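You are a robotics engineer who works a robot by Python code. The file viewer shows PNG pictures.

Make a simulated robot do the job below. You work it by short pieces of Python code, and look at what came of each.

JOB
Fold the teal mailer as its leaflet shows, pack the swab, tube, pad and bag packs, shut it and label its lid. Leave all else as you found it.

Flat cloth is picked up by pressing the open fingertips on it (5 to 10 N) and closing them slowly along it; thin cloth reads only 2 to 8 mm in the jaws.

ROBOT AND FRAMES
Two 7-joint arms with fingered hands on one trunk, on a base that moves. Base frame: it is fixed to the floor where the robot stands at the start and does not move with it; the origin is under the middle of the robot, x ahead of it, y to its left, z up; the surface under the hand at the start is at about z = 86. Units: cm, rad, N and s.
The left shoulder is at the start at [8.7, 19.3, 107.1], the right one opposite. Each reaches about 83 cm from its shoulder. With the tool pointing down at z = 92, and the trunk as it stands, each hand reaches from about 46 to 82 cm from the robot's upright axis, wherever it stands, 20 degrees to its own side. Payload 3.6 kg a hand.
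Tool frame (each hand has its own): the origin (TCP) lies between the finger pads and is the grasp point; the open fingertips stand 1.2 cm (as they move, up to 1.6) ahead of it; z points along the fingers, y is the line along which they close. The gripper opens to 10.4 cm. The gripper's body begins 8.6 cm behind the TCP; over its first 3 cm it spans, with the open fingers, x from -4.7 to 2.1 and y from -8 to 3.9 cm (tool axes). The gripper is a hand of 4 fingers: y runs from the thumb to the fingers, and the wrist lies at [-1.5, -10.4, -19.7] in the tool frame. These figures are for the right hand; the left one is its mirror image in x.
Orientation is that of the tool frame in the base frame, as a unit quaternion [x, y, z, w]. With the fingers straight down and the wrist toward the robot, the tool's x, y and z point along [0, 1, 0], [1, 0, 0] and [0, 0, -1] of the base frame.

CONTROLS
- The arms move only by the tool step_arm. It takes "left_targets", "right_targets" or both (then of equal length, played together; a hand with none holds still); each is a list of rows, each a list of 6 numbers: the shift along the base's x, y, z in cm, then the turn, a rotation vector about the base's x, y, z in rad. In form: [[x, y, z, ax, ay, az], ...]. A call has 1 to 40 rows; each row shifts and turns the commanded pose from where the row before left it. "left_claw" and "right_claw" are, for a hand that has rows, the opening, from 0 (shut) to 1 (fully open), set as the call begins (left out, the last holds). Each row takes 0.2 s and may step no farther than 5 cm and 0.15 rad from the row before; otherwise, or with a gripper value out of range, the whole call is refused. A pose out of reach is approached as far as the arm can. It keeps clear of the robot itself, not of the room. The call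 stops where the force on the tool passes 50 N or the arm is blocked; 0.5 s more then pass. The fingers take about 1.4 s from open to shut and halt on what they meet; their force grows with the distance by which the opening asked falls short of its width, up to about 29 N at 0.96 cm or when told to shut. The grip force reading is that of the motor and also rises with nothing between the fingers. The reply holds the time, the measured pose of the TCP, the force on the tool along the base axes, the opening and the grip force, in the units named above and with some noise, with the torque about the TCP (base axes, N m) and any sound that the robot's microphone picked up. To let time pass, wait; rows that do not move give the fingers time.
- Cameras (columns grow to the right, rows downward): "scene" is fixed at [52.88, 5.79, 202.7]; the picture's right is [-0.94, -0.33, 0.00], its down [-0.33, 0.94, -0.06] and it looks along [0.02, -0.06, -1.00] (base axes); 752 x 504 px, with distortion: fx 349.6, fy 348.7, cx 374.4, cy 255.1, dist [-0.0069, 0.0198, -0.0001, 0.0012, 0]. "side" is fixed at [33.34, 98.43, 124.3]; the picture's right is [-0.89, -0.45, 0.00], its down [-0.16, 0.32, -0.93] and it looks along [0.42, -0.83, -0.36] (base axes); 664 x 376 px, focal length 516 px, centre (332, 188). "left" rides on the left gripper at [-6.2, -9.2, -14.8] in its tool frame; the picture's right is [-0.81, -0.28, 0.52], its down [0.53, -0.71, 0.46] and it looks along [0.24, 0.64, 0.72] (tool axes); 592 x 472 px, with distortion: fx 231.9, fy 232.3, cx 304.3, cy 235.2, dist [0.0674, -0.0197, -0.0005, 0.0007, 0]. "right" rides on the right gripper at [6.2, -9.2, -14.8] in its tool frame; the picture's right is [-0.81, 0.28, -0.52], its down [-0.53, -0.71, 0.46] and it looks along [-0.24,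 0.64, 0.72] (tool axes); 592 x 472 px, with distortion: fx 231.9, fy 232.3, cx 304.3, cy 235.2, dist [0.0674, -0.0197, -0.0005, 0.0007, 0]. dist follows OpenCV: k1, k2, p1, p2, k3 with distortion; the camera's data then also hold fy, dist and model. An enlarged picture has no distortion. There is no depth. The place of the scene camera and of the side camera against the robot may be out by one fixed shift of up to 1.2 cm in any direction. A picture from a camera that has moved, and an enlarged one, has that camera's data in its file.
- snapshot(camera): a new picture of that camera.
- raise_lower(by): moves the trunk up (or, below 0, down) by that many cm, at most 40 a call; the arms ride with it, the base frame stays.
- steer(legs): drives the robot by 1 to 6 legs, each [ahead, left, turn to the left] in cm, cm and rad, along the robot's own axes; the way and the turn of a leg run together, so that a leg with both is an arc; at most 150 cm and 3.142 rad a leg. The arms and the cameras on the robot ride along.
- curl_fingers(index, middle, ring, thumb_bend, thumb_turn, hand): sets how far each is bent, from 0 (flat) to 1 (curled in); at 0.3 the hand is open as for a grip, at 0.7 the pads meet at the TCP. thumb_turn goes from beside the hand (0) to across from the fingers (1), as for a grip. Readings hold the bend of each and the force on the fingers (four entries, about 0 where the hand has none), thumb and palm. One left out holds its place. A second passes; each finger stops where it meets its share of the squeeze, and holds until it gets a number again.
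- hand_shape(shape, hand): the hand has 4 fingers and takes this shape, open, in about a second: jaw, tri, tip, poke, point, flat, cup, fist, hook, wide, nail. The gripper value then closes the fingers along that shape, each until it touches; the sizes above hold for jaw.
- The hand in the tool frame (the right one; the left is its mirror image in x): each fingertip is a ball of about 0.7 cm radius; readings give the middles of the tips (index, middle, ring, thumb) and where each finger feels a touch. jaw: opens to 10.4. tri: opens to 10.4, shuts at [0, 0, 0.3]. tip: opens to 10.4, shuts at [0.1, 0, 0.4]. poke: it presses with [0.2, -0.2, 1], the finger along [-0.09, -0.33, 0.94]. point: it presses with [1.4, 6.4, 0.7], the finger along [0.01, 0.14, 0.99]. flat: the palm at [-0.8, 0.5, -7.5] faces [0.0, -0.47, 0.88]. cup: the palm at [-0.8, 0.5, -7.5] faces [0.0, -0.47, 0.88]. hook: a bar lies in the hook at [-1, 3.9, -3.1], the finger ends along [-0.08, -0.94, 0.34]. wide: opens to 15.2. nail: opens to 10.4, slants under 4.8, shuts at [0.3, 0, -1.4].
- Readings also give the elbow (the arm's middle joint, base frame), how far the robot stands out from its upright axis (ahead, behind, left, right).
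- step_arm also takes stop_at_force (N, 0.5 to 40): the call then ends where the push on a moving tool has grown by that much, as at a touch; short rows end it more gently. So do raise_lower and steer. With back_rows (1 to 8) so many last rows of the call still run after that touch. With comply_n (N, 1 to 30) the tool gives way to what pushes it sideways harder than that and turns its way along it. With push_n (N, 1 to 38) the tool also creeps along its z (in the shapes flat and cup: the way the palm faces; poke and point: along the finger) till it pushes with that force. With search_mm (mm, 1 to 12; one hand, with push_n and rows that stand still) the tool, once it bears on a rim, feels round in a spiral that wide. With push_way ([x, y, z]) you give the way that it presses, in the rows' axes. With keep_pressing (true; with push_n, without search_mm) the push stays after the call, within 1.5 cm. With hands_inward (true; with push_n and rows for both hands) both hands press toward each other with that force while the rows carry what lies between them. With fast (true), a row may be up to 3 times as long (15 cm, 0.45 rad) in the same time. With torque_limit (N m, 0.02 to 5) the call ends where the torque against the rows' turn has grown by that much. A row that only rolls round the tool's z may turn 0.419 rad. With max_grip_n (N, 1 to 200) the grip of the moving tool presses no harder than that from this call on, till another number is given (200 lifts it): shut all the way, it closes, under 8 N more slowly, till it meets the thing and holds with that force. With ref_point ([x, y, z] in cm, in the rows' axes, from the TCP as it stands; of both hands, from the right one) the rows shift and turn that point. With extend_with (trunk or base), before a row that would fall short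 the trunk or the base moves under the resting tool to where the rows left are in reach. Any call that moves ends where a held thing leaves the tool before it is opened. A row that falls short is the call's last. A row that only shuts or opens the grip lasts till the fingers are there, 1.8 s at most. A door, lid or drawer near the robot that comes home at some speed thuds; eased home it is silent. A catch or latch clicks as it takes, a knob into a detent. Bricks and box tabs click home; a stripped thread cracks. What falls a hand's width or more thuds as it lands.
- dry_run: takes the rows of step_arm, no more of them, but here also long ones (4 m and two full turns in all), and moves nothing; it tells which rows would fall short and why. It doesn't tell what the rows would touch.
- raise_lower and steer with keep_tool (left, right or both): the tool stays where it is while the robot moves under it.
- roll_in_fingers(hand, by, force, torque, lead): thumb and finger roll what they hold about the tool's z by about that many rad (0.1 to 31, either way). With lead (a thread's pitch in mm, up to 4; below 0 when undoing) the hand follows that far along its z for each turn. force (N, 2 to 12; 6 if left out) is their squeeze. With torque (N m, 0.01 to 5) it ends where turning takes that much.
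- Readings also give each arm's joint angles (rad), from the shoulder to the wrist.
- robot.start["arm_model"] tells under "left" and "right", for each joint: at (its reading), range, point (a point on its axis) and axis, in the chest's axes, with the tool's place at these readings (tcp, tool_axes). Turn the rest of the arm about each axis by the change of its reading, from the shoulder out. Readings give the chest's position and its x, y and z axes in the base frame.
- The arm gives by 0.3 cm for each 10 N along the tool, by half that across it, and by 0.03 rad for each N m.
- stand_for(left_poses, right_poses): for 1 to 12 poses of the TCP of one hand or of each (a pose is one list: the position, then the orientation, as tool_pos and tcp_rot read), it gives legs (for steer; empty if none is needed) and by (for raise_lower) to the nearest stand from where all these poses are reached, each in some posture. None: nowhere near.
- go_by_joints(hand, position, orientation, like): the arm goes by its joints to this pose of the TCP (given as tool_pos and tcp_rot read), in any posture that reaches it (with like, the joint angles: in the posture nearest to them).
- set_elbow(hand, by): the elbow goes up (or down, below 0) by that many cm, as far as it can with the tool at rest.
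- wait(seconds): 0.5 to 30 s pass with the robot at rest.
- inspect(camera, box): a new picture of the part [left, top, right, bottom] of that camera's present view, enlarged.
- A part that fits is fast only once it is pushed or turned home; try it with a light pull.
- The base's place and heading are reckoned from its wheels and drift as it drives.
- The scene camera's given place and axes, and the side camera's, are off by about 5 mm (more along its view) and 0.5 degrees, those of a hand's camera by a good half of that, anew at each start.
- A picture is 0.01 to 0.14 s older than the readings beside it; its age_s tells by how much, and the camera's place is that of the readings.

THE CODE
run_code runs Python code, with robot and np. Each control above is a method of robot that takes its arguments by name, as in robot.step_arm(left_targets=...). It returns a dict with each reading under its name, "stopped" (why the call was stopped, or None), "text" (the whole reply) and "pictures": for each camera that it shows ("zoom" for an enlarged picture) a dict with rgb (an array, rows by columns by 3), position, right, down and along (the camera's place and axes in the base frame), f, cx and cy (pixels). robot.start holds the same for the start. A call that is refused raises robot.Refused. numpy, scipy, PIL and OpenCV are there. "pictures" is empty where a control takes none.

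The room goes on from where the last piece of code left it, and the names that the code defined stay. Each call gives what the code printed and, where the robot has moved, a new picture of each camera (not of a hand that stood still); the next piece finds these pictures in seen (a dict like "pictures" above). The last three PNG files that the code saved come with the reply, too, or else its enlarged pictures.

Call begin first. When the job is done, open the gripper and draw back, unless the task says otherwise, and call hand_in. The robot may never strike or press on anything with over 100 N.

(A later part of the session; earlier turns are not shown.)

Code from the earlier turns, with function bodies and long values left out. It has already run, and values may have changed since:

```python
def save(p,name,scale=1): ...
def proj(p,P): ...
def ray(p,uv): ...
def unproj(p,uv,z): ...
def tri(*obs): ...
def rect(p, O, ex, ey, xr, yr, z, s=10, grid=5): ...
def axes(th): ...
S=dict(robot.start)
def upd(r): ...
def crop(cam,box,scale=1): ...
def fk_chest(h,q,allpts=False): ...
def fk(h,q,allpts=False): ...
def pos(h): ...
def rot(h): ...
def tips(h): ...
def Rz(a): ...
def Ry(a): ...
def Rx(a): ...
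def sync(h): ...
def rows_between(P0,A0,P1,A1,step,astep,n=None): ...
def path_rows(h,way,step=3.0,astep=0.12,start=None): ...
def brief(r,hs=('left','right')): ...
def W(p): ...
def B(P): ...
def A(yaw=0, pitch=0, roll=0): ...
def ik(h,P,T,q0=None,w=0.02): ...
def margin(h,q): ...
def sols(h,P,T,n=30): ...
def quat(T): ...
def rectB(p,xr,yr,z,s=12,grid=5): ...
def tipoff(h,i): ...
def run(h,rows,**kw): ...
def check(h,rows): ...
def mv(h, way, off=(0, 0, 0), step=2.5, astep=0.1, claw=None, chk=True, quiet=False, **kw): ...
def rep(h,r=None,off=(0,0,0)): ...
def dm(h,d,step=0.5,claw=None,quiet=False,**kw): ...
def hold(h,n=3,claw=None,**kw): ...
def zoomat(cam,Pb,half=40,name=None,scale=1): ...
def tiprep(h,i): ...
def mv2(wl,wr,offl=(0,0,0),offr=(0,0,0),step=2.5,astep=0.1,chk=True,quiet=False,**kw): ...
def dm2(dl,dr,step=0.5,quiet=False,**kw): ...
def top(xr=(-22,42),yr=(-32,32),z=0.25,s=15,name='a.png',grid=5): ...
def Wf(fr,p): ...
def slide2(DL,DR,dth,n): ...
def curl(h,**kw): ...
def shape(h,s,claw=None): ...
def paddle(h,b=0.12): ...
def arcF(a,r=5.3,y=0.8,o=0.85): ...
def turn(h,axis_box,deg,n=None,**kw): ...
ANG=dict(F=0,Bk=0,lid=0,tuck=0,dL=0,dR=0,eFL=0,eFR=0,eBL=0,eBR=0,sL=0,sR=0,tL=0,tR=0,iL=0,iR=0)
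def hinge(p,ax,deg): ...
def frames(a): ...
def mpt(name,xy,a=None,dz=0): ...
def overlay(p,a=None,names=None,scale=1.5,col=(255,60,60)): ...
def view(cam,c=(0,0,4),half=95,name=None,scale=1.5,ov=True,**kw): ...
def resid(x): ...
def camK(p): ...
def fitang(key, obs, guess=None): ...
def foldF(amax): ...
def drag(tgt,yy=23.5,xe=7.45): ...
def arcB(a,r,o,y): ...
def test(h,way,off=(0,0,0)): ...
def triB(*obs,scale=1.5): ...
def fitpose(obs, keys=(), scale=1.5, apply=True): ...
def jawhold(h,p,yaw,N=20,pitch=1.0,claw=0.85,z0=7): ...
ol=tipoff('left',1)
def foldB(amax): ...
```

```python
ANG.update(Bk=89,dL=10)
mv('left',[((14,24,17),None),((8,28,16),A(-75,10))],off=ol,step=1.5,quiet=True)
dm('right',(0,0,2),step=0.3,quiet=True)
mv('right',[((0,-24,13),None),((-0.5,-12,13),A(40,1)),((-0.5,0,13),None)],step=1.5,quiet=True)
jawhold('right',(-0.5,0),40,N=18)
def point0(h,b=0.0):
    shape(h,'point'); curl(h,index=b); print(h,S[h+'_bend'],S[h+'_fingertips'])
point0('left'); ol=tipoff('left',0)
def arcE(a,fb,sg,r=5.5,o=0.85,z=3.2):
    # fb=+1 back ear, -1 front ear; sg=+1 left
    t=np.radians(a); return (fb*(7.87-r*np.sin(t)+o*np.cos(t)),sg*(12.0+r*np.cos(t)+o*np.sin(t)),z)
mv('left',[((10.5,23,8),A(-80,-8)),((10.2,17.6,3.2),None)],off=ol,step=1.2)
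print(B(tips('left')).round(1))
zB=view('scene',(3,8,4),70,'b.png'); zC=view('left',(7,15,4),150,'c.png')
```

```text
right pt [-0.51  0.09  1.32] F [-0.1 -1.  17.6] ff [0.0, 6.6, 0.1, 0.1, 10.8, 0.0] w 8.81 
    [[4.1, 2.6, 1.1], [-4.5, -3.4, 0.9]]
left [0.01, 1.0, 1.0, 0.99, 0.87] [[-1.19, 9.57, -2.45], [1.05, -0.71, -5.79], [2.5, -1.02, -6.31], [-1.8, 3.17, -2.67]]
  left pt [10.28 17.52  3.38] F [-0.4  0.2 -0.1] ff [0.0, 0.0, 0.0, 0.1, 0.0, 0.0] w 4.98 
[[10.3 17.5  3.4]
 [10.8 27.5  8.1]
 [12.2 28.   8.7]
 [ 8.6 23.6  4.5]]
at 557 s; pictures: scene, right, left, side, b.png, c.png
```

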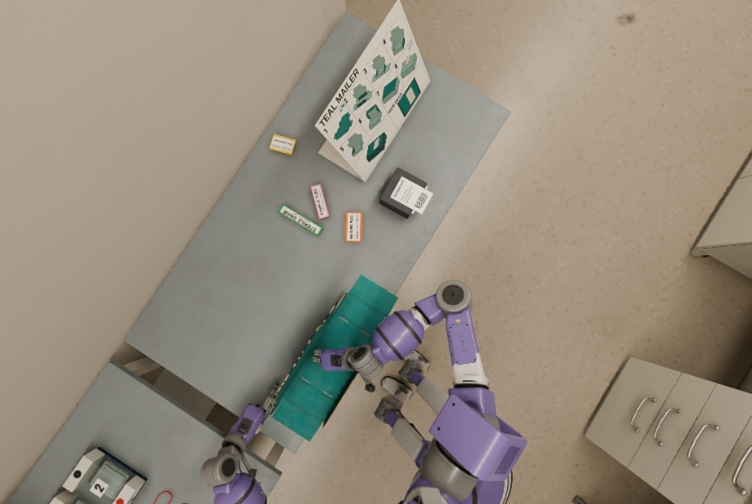

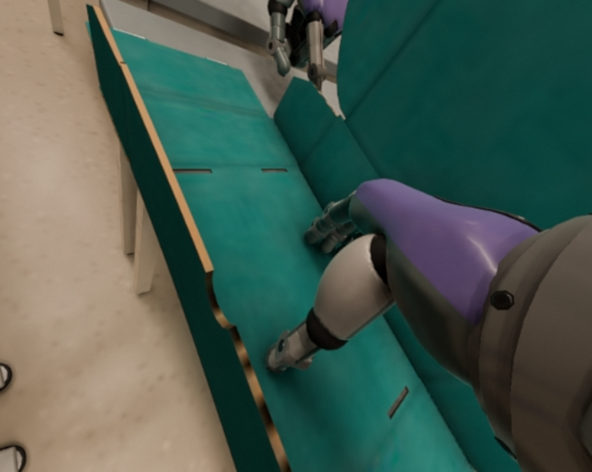

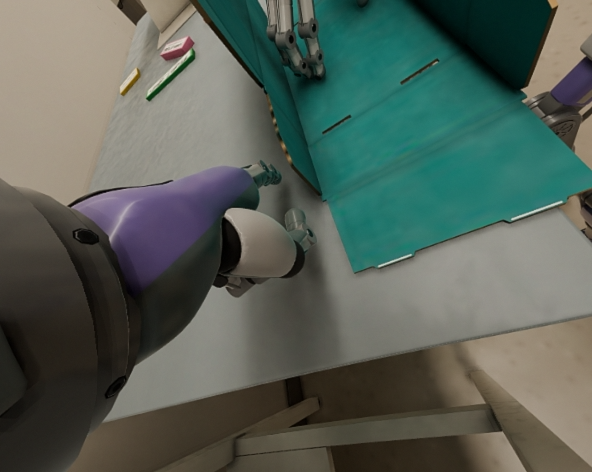

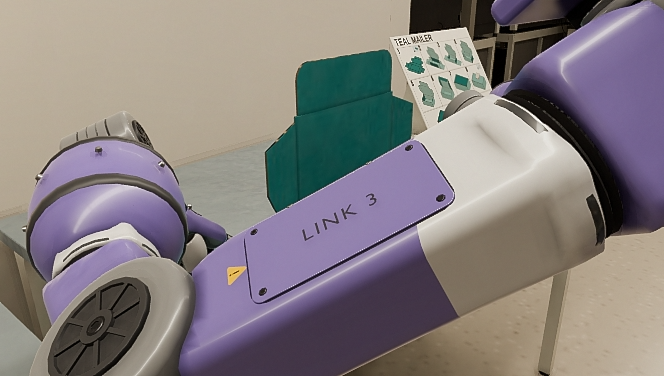

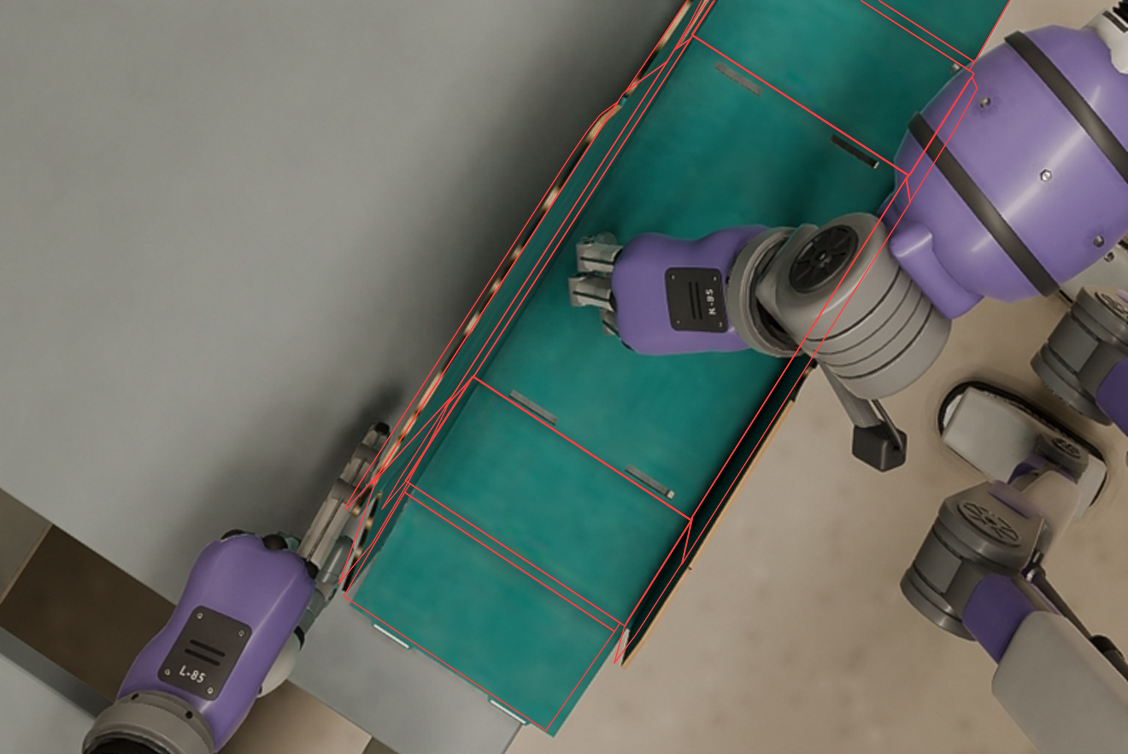

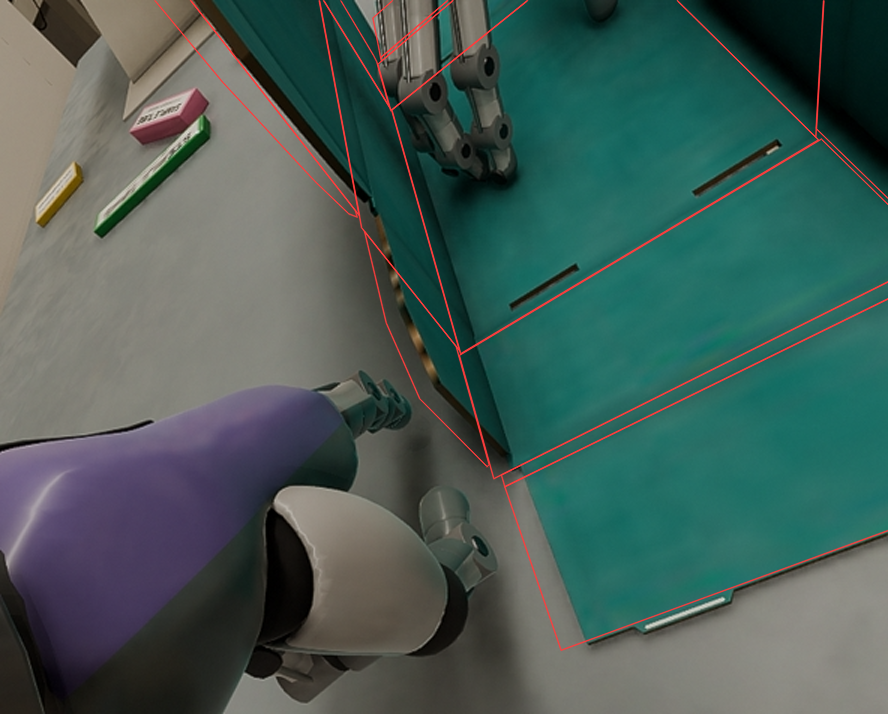

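```python
fitpose([(zB,'iL',(7.3,27.27),(352,603)),(zB,'iL',(-7.3,27.27),(556,736)),(zB,'floor',(4.15,-11.65),(738,78)),(zB,'floor',(4.15,11.65),(535,409))])
def foldE(h,fb,amax,y0,y1,a0=0,back=True,z=3.2,pt=-8,verbose=True):
    sg=1 if h=='left' else -1; o=tipoff(h,0)
    for a in list(np.arange(a0+15,amax-4,15))+[amax]:
        yw=y0+(y1-y0)*a/115
        r=mv(h,[(arcE(a-7,fb,sg,z=z),None),(arcE(a,fb,sg,z=z),A(yw,pt))],off=o,step=0.45,quiet=True,chk=False,stop_at_force=6)
        if verbose: print(a,end=''); tiprep(h,0)
        if r['stopped']: print(r['stopped']); return
    hold(h,2)
    if back: mv(h,[(arcE(a,fb,sg,z=z),None) for a in np.linspace(amax-10,68,4)],off=o,step=0.7,quiet=True,chk=False)
foldE('left',1,114,-80,-70)
ANG['eBL']=85
zB=view('scene',(2,10,4),50,'b.png'); zC=view('right',(3,12,4),110,'c.png')
```

```text
shift [-0.29  0.05  0.88] {} res [-0.  1. -0. -0.  0.  0. -0. -1.]
in table frame [-0.29 -0.95  0.  ] 0.88
15   tip [ 7.07 17.48  3.12] F [0.4 1.  0.2] ff [0.9, 0.0, 0.0, 0.1, 0.0, 0.0]
30   tip [ 6.02 16.87  3.16] F [ 1.6  0.6 -0.3] ff [1.0, 0.1, 0.0, 0.0, 0.0, 0.0]
45   tip [ 5.34 16.73  3.45] F [ 1.3  0.7 -0.6] ff [0.6, 0.0, 0.0, 0.0, 0.1, 0.0]
60   tip [ 4.09 15.41  3.48] F [ 0.3 -0.  -0.3] ff [1.4, 0.0, 0.0, 0.0, 0.0, 0.0]
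75   tip [ 1.85 13.53  3.61] F [0.3 1.2 0.1] ff [0.8, 0.0, 0.0, 0.1, 0.1, 0.1]
90   tip [ 1.61 12.91  2.86] F [-0.7  1.1  0.2] ff [0.8, 0.0, 0.1, 0.0, 0.1, 0.0]
105   tip [ 2.61 11.3   3.45] F [-0.3  1.4 -0.3] ff [0.9, 0.0, 0.0, 0.0, 0.1, 0.0]
114   tip [ 2.65 10.1   3.26] F [-1.5  0.7 -1.2] ff [0.8, 0.0, 0.0, 0.0, 0.0, 0.0]
at 572 s; pictures: scene, left, side, b.png, c.png
```

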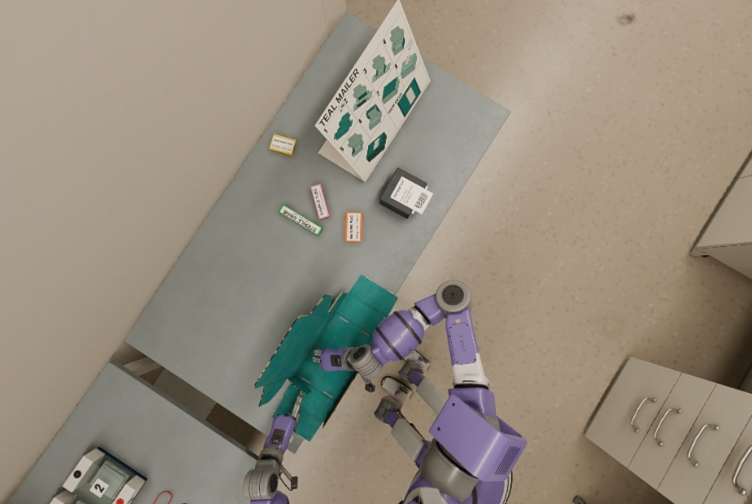

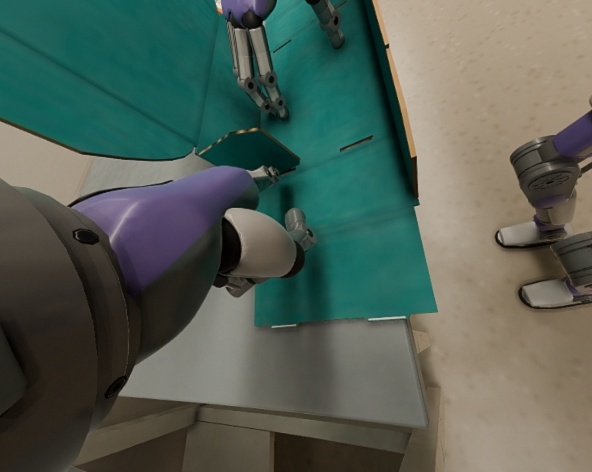

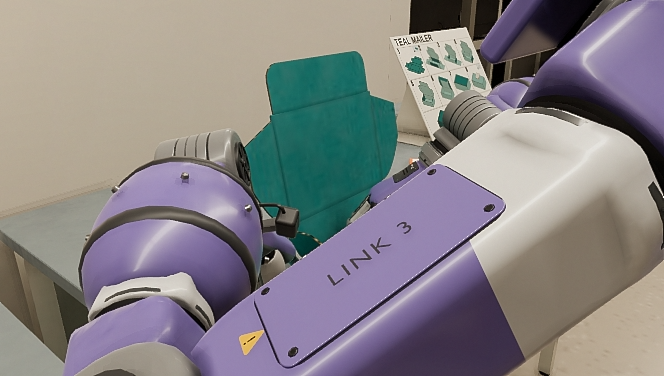

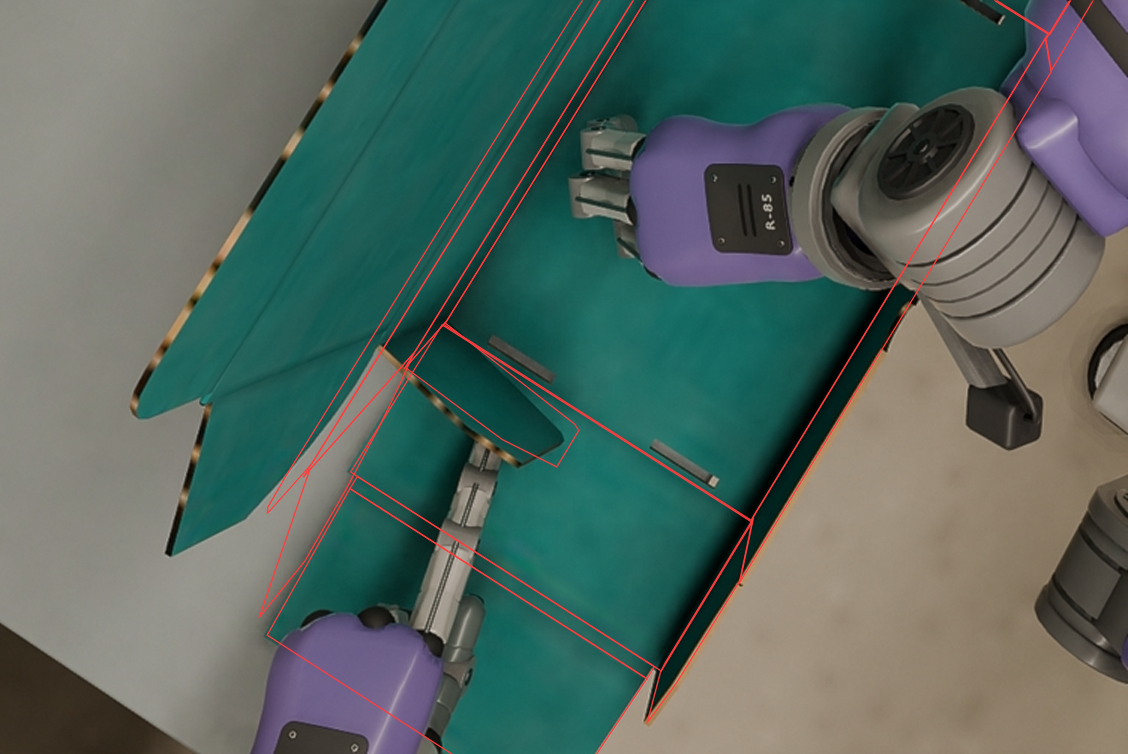

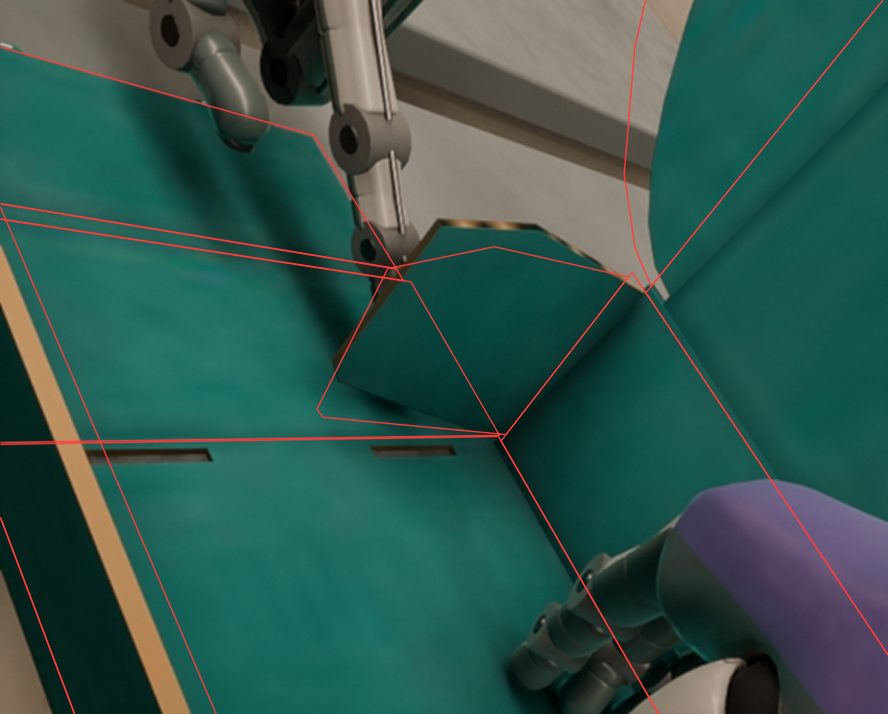

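```python
mv('left',[((1,20,4),None),((-1,27,10),None)],off=ol,step=1.0)
upd(robot.wait(seconds=2))
ANG['Bk']=78
zB=view('scene',(4,6,8),70,'b.png'); zC=view('left',(5,10,8),200,'c.png')
```

```text
left pt [-1.1  26.87 10.07] F [-0.8 -0.2  0.3] ff [0.1, 0.1, 0.0, 0.0, 0.0, 0.0] w 5.09
at 578 s; pictures: scene, left, side, b.png, c.png
```

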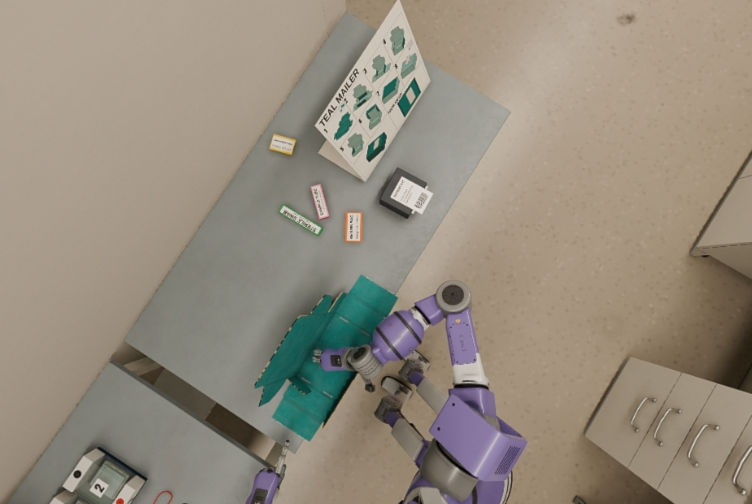

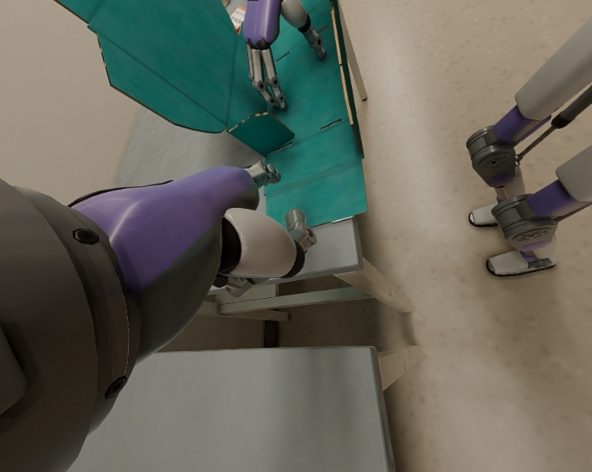

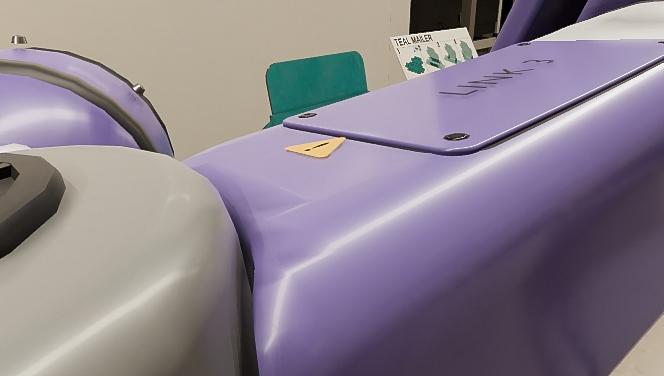

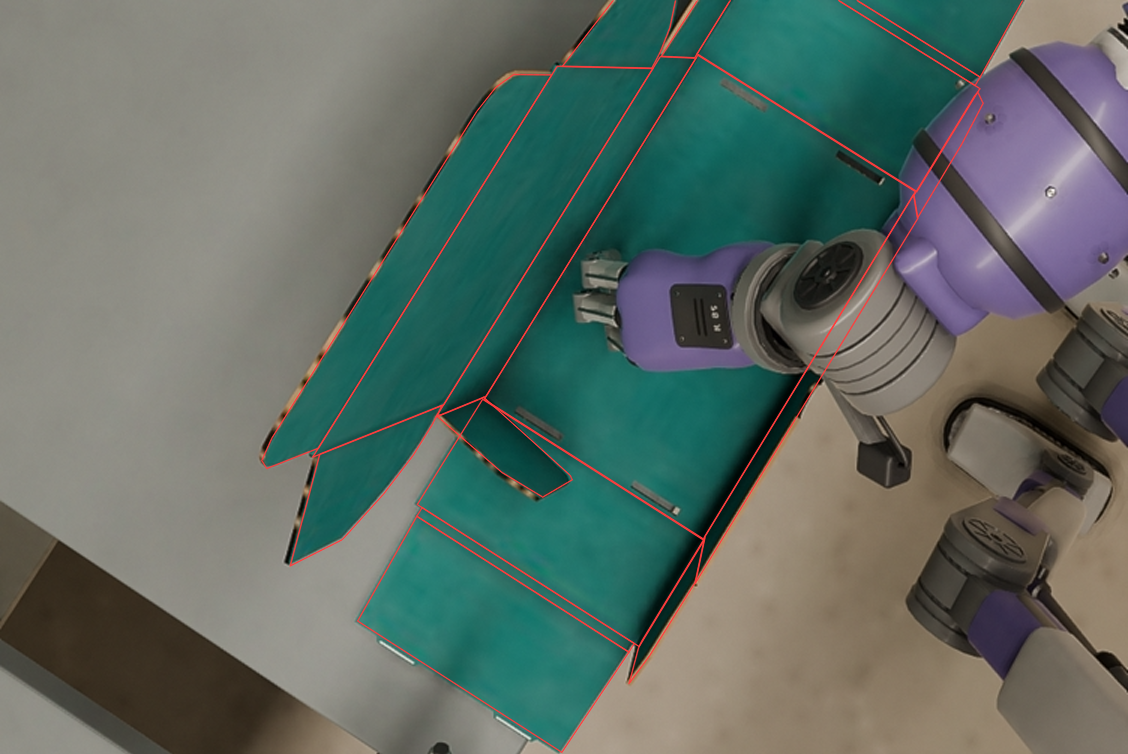

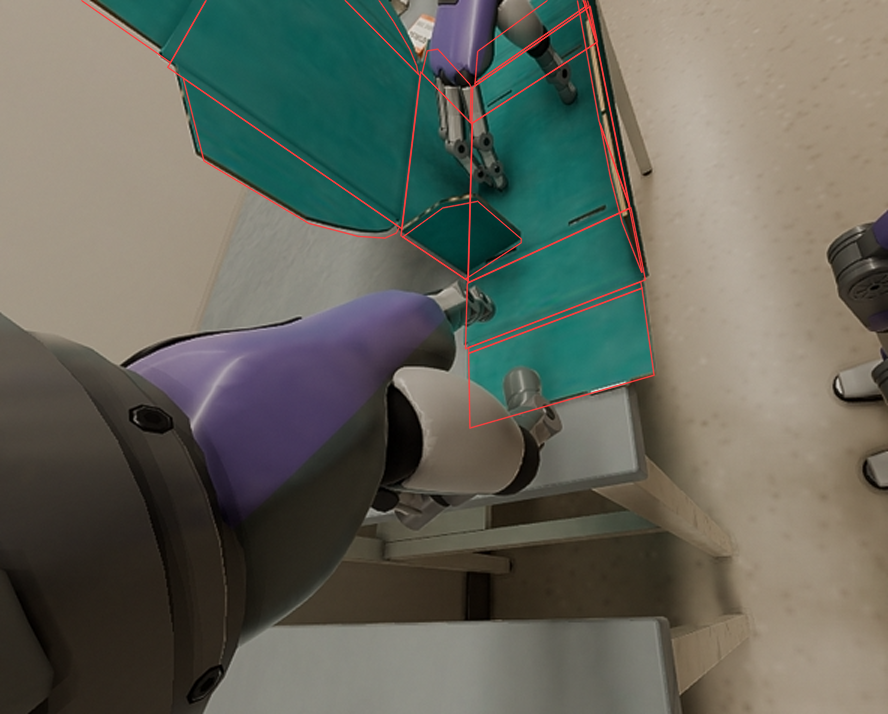

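```python
way=[((-10,25,9),A(-70,0)),((-10.3,21,5),None),((-10.2,17.6,3.2),None)]
test('left',way,ol); test('left',[((-10,25,9),A(-80,5)),((-10.3,21,5),None),((-10.2,17.6,3.2),None)],ol)
mv('left',way,off=ol,step=1.2)
foldE('left',-1,115,-70,-80,pt=0)
mv('left',[((-2,20,4),None),((-1,27,10),None)],off=ol,step=1.0)
ANG['eFL']=85
zB=view('scene',(0,10,4),55,'b.png')
```

```text
left every row is in reach
left every row is in reach
  left pt [-10.16  17.69   3.14] F [-0.3 -0.3 -0.2] ff [0.0, 0.0, 0.0, 0.1, 0.1, 0.0] w 5.09 
15   tip [-7.34 17.65  3.16] F [-1.2  1.4  0.1] ff [1.4, 0.0, 0.1, 0.1, 0.0, 0.0]
30   tip [-6.5  16.84  3.6 ] F [-1.4  1.6  0.5] ff [1.2, 0.0, 0.1, 0.0, 0.1, 0.0]
45   tip [-5.08 16.65  2.61] F [-0.3 -0.6  0.3] ff [1.0, 0.0, 0.1, 0.1, 0.0, 0.0]
60   tip [-3.3  15.83  2.62] F [0.3 1.1 0.2] ff [0.9, 0.0, 0.0, 0.0, 0.0, 0.1]
75   tip [-1.65 15.06  2.45] F [-0.2  1.5 -0.4] ff [0.3, 0.0, 0.0, 0.0, 0.0, 0.0]
90   tip [-1.39 12.64  3.79] F [-0.5 -0.7  0.2] ff [0.5, 0.0, 0.0, 0.0, 0.0, 0.0]
105   tip [-2.39 11.73  2.81] F [ 0.7 -0.2  0.7] ff [0.6, 0.0, 0.0, 0.0, 0.1, 0.1]
115   tip [-2.4  10.68  2.78] F [ 0.1  1.  -0.4] ff [0.6, 0.0, 0.0, 0.0, 0.0, 0.0]
  left pt [-0.92 27.1   9.91] F [-0.  -0.3 -0.1] ff [0.1, 0.0, 0.1, 0.0, 0.0, 0.1] w 4.98
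at 600 s; pictures: scene, left, side, b.png
```

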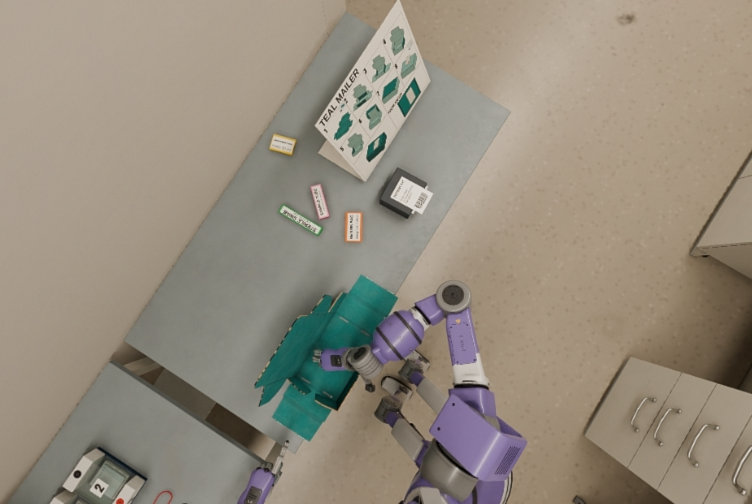

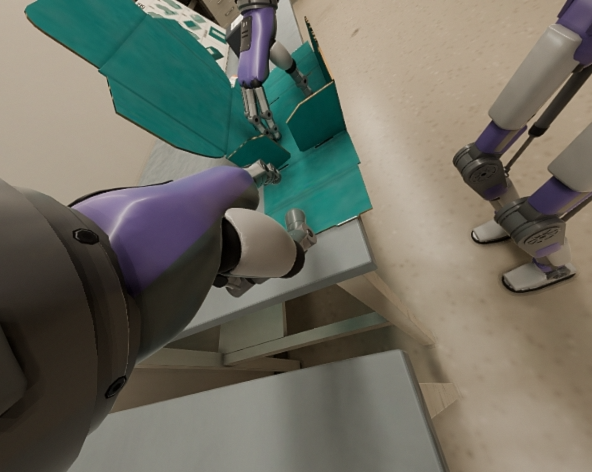

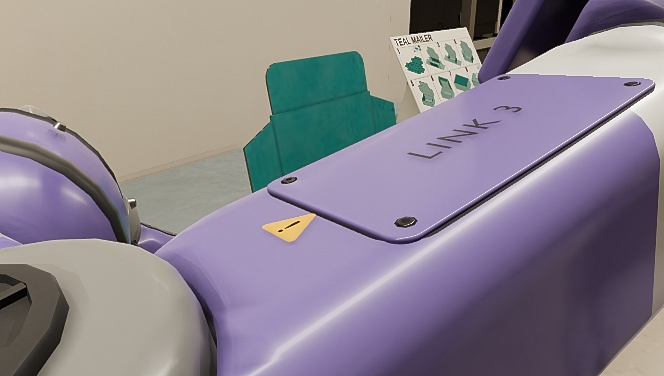

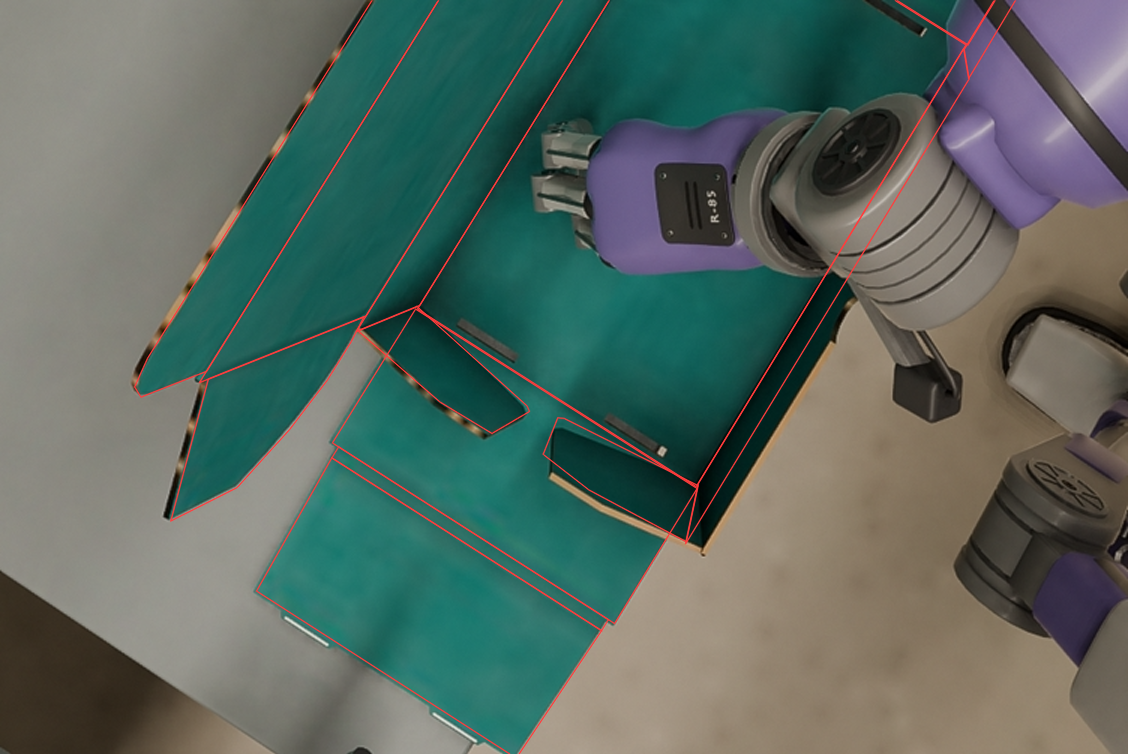

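```python
ANG.update(F=81,eFL=82)
dm('right',(0,0,2),step=0.3,quiet=True)
mv('right',[((-0.5,0,13),None),((-0.5,-14,14),None),((0,-30,15),A(70,0))],step=1.5,quiet=True)
mv('left',[((-1,24,18),A(-65,0))],off=ol,step=1.5,quiet=True)
shape('left','jaw',claw=0.85); point0('right'); orr=tipoff('right',0)
mv('left',[((-1,14,14),A(-45,1)),((-0.5,0,13),A(-40,1))],step=1.5,quiet=True)
jawhold('left',(-0.5,0),-40,N=18)
mv('right',[((10.8,-25,9),A(80,-8)),((10.8,-21,5),None),((10.7,-17.6,3.2),None)],off=orr,step=1.2)
zB=view('scene',(3,-8,4),70,'b.png'); zC=view('right',(7,-15,4),150,'c.png')
```

```text
right [0.0, 1.0, 1.0, 0.99, 0.87] [[1.25, 9.63, -2.39], [-0.91, -0.66, -5.67], [-2.54, -0.99, -6.29], [1.81, 3.1, -2.68]]
  left pt [-0.26 -0.04  1.4 ] F [ 0.3  0.4 17.5] ff [0.1, 8.5, 0.1, 0.0, 8.7, 0.0] w 8.78 
    [[4.3, -2.4, 1.1], [-4.3, 3.5, 1.0]]
  right pt [ 10.94 -17.93   3.4 ] F [ 0.   0.4 -0.6] ff [0.0, 0.1, 0.1, 0.0, 0.0, 0.1] w 5.09
at 640 s; pictures: scene, right, left, side, b.png, c.png
```

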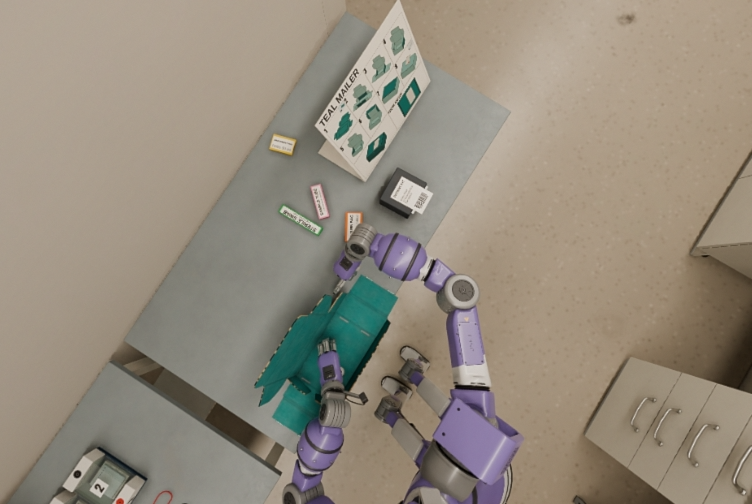

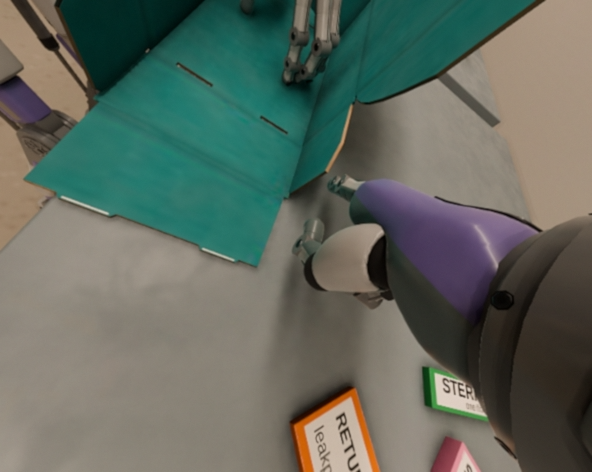

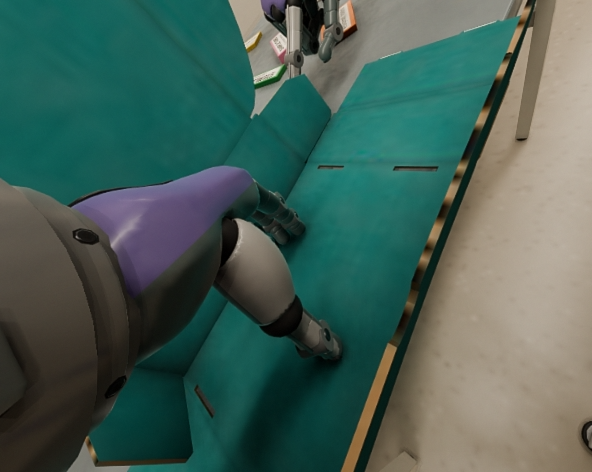

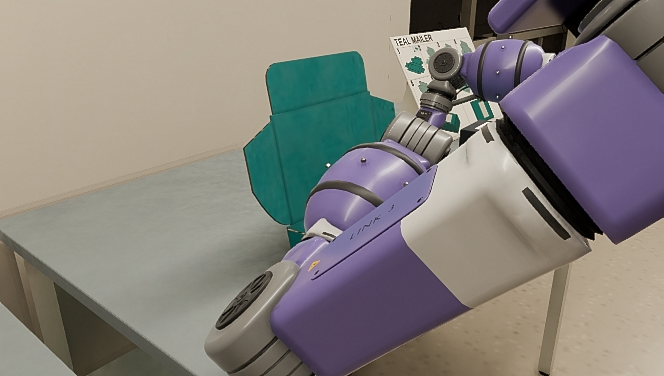

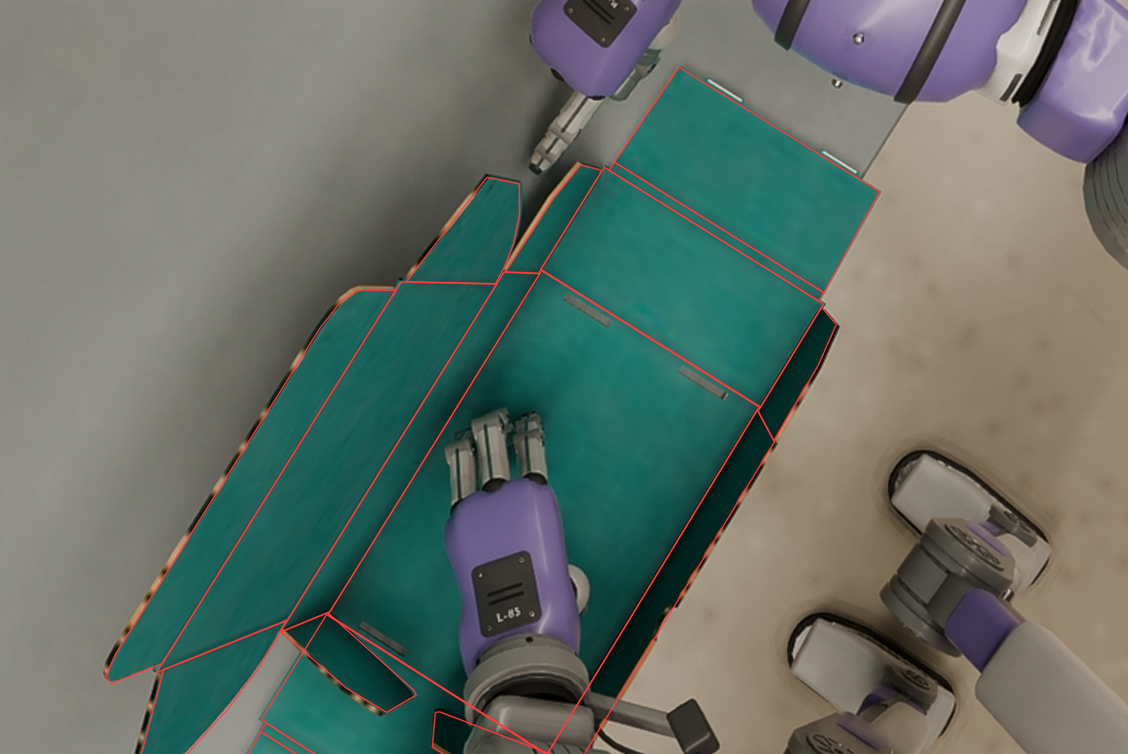

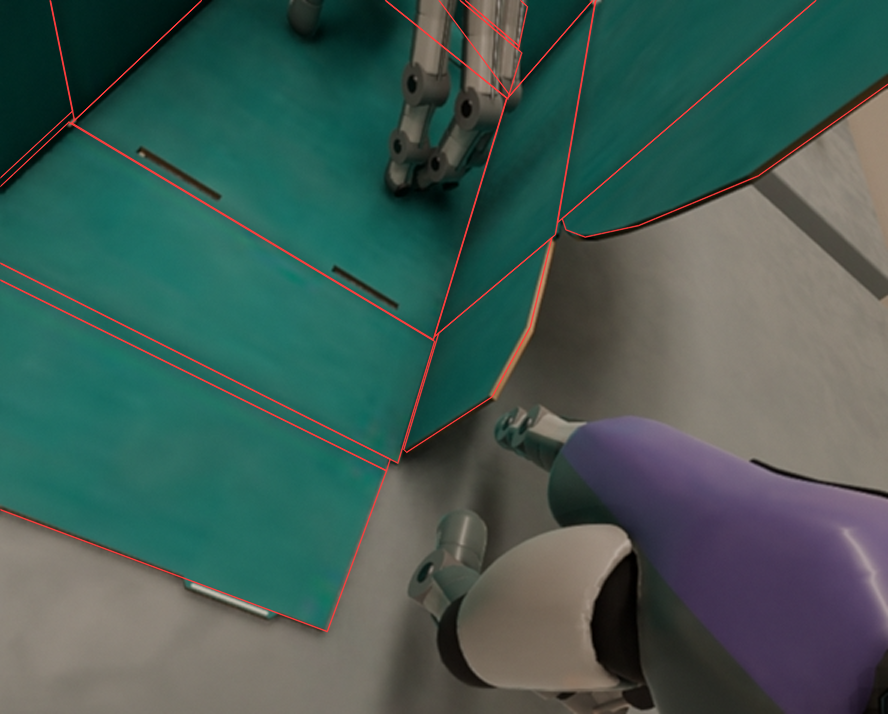

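```python
foldE('right',1,116,80,68,verbose=False); tiprep('right',0)
mv('right',[((1,-20,4),None),((-2,-27,9),None)],off=orr,step=1.0,quiet=True)
ANG['eBR']=85
zB=view('scene',(2,-8,4),55,'c.png')
mv('right',[((-10.5,-25,8),A(70,0)),((-10.6,-21,5),None),((-10.5,-17.6,3.2),None)],off=orr,step=1.2)
foldE('right',-1,116,70,80,pt=0,verbose=False); tiprep('right',0)
mv('right',[((-2,-20,4),None),((-1,-28,10),None)],off=orr,step=1.0)
ANG['eFR']=85
zB=view('scene',(1,-3,4),70,'b.png')
```

```text
tip [  3.2  -14.72   3.25] F [ 0.8 -0.8  0. ] ff [0.1, 0.0, 0.0, 0.0, 0.1, 0.0]
  right pt [-10.55 -17.53   3.01] F [ 0.8 -0.3 -1. ] ff [0.0, 0.0, 0.1, 0.1, 0.0, 0.0] w 5.24 
   tip [ -3.07 -15.03   2.98] F [0.3 0.5 0. ] ff [0.1, 0.1, 0.0, 0.0, 0.1, 0.0]
  right pt [ -1.07 -27.85  10.19] F [ 0.4 -0.1 -0.2] ff [0.1, 0.0, 0.0, 0.0, 0.0, 0.0] w 5.03
at 682 s; pictures: scene, right, side, c.png, b.png
```

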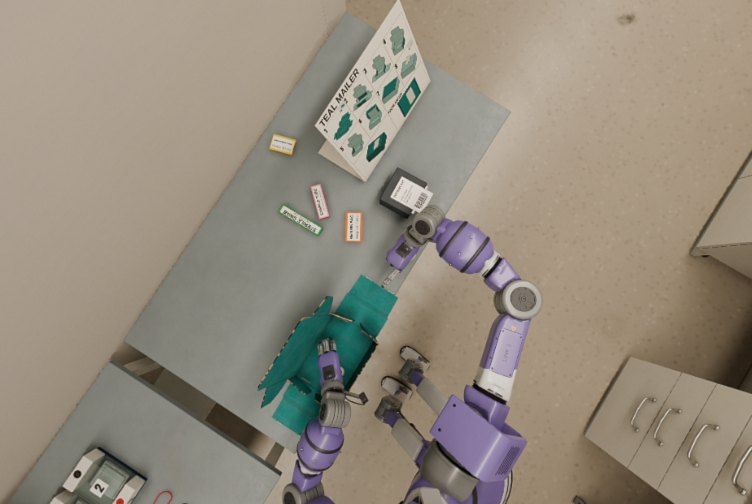

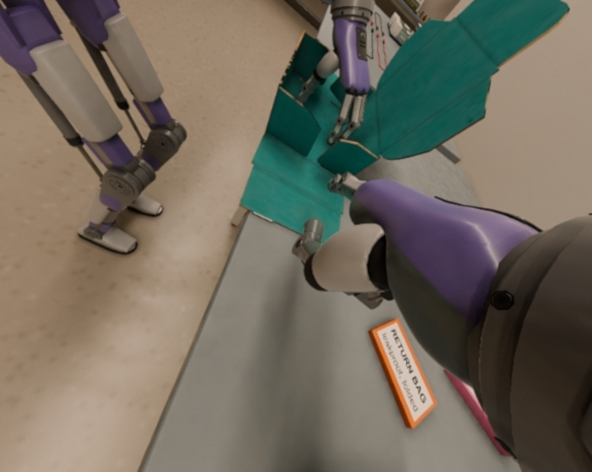

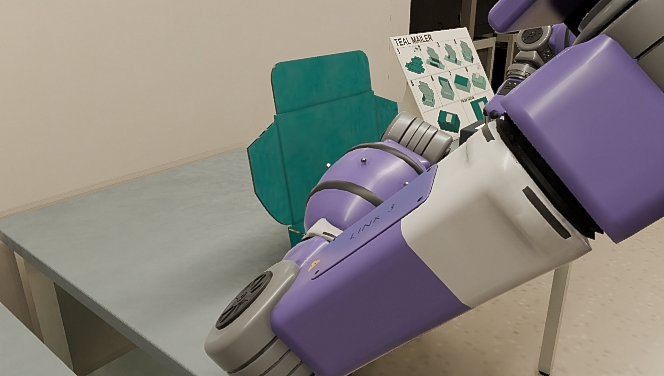

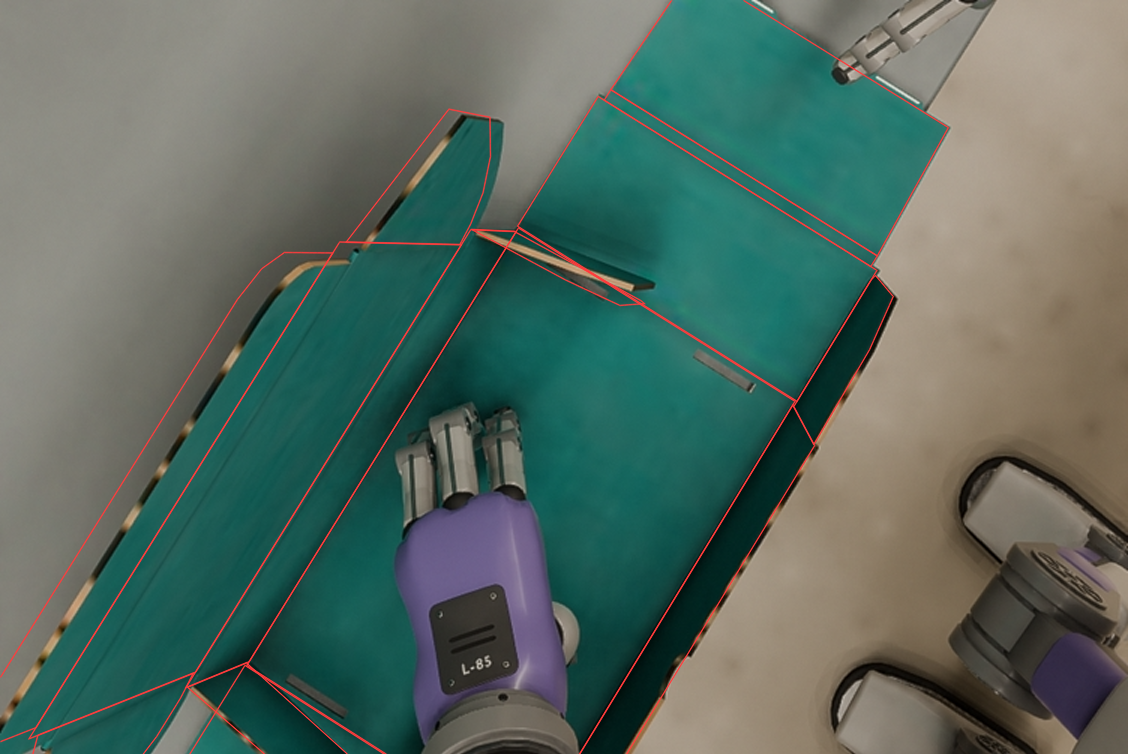

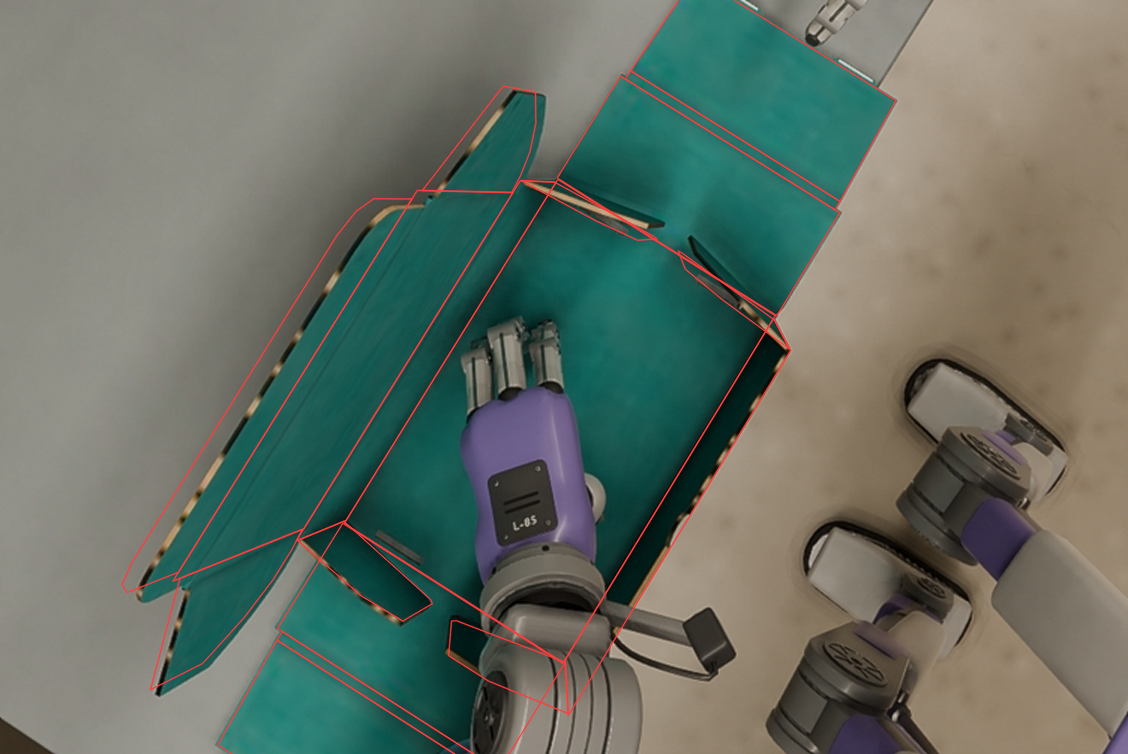

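```python
ANG.update(Bk=80,eBR=78,eFR=75)
def arcS(a,sg,x,r=5.8,o=0.85):
    t=np.radians(a); return (x,sg*(12.25+r*np.cos(t)+o*np.sin(t)),0.12+r*np.sin(t)-o*np.cos(t))
way=[((-8,-26,12),A(55,25)),((-13,-22,6),A(42,52)),((-12,-21,-1.8),None),((-9,-18,-1.8),None)]
test('right',way+[(arcS(a,-1,-6.9),None) for a in(0,30,60,90)],orr)
mv('right',way,off=orr,step=1.2)
print(B(tips('right')).round(1),S['right_elbow'],S['right_joint angles'])
zB=view('scene',(-4,-15,2),50,'b.png'); zC=view('left',(-6,-18,1),90,'c.png')
```

```text
right every row is in reach
  right pt [ -9.   -18.06  -1.83] F [ 0.2 -0.2 -0.5] ff [0.0, 0.0, 0.0, 0.0, 0.0, 0.0] w 5.03 
[[ -9.  -18.1  -1.8]
 [-14.1 -25.7  -7.9]
 [-13.6 -27.3  -7.8]
 [-12.5 -20.5  -6.8]] [7.75, 24.15, 92.3] [0.0, 0.257, 0.592, 1.375, 2.089, -1.435, -1.97]
at 690 s; pictures: scene, right, side, b.png, c.png
```

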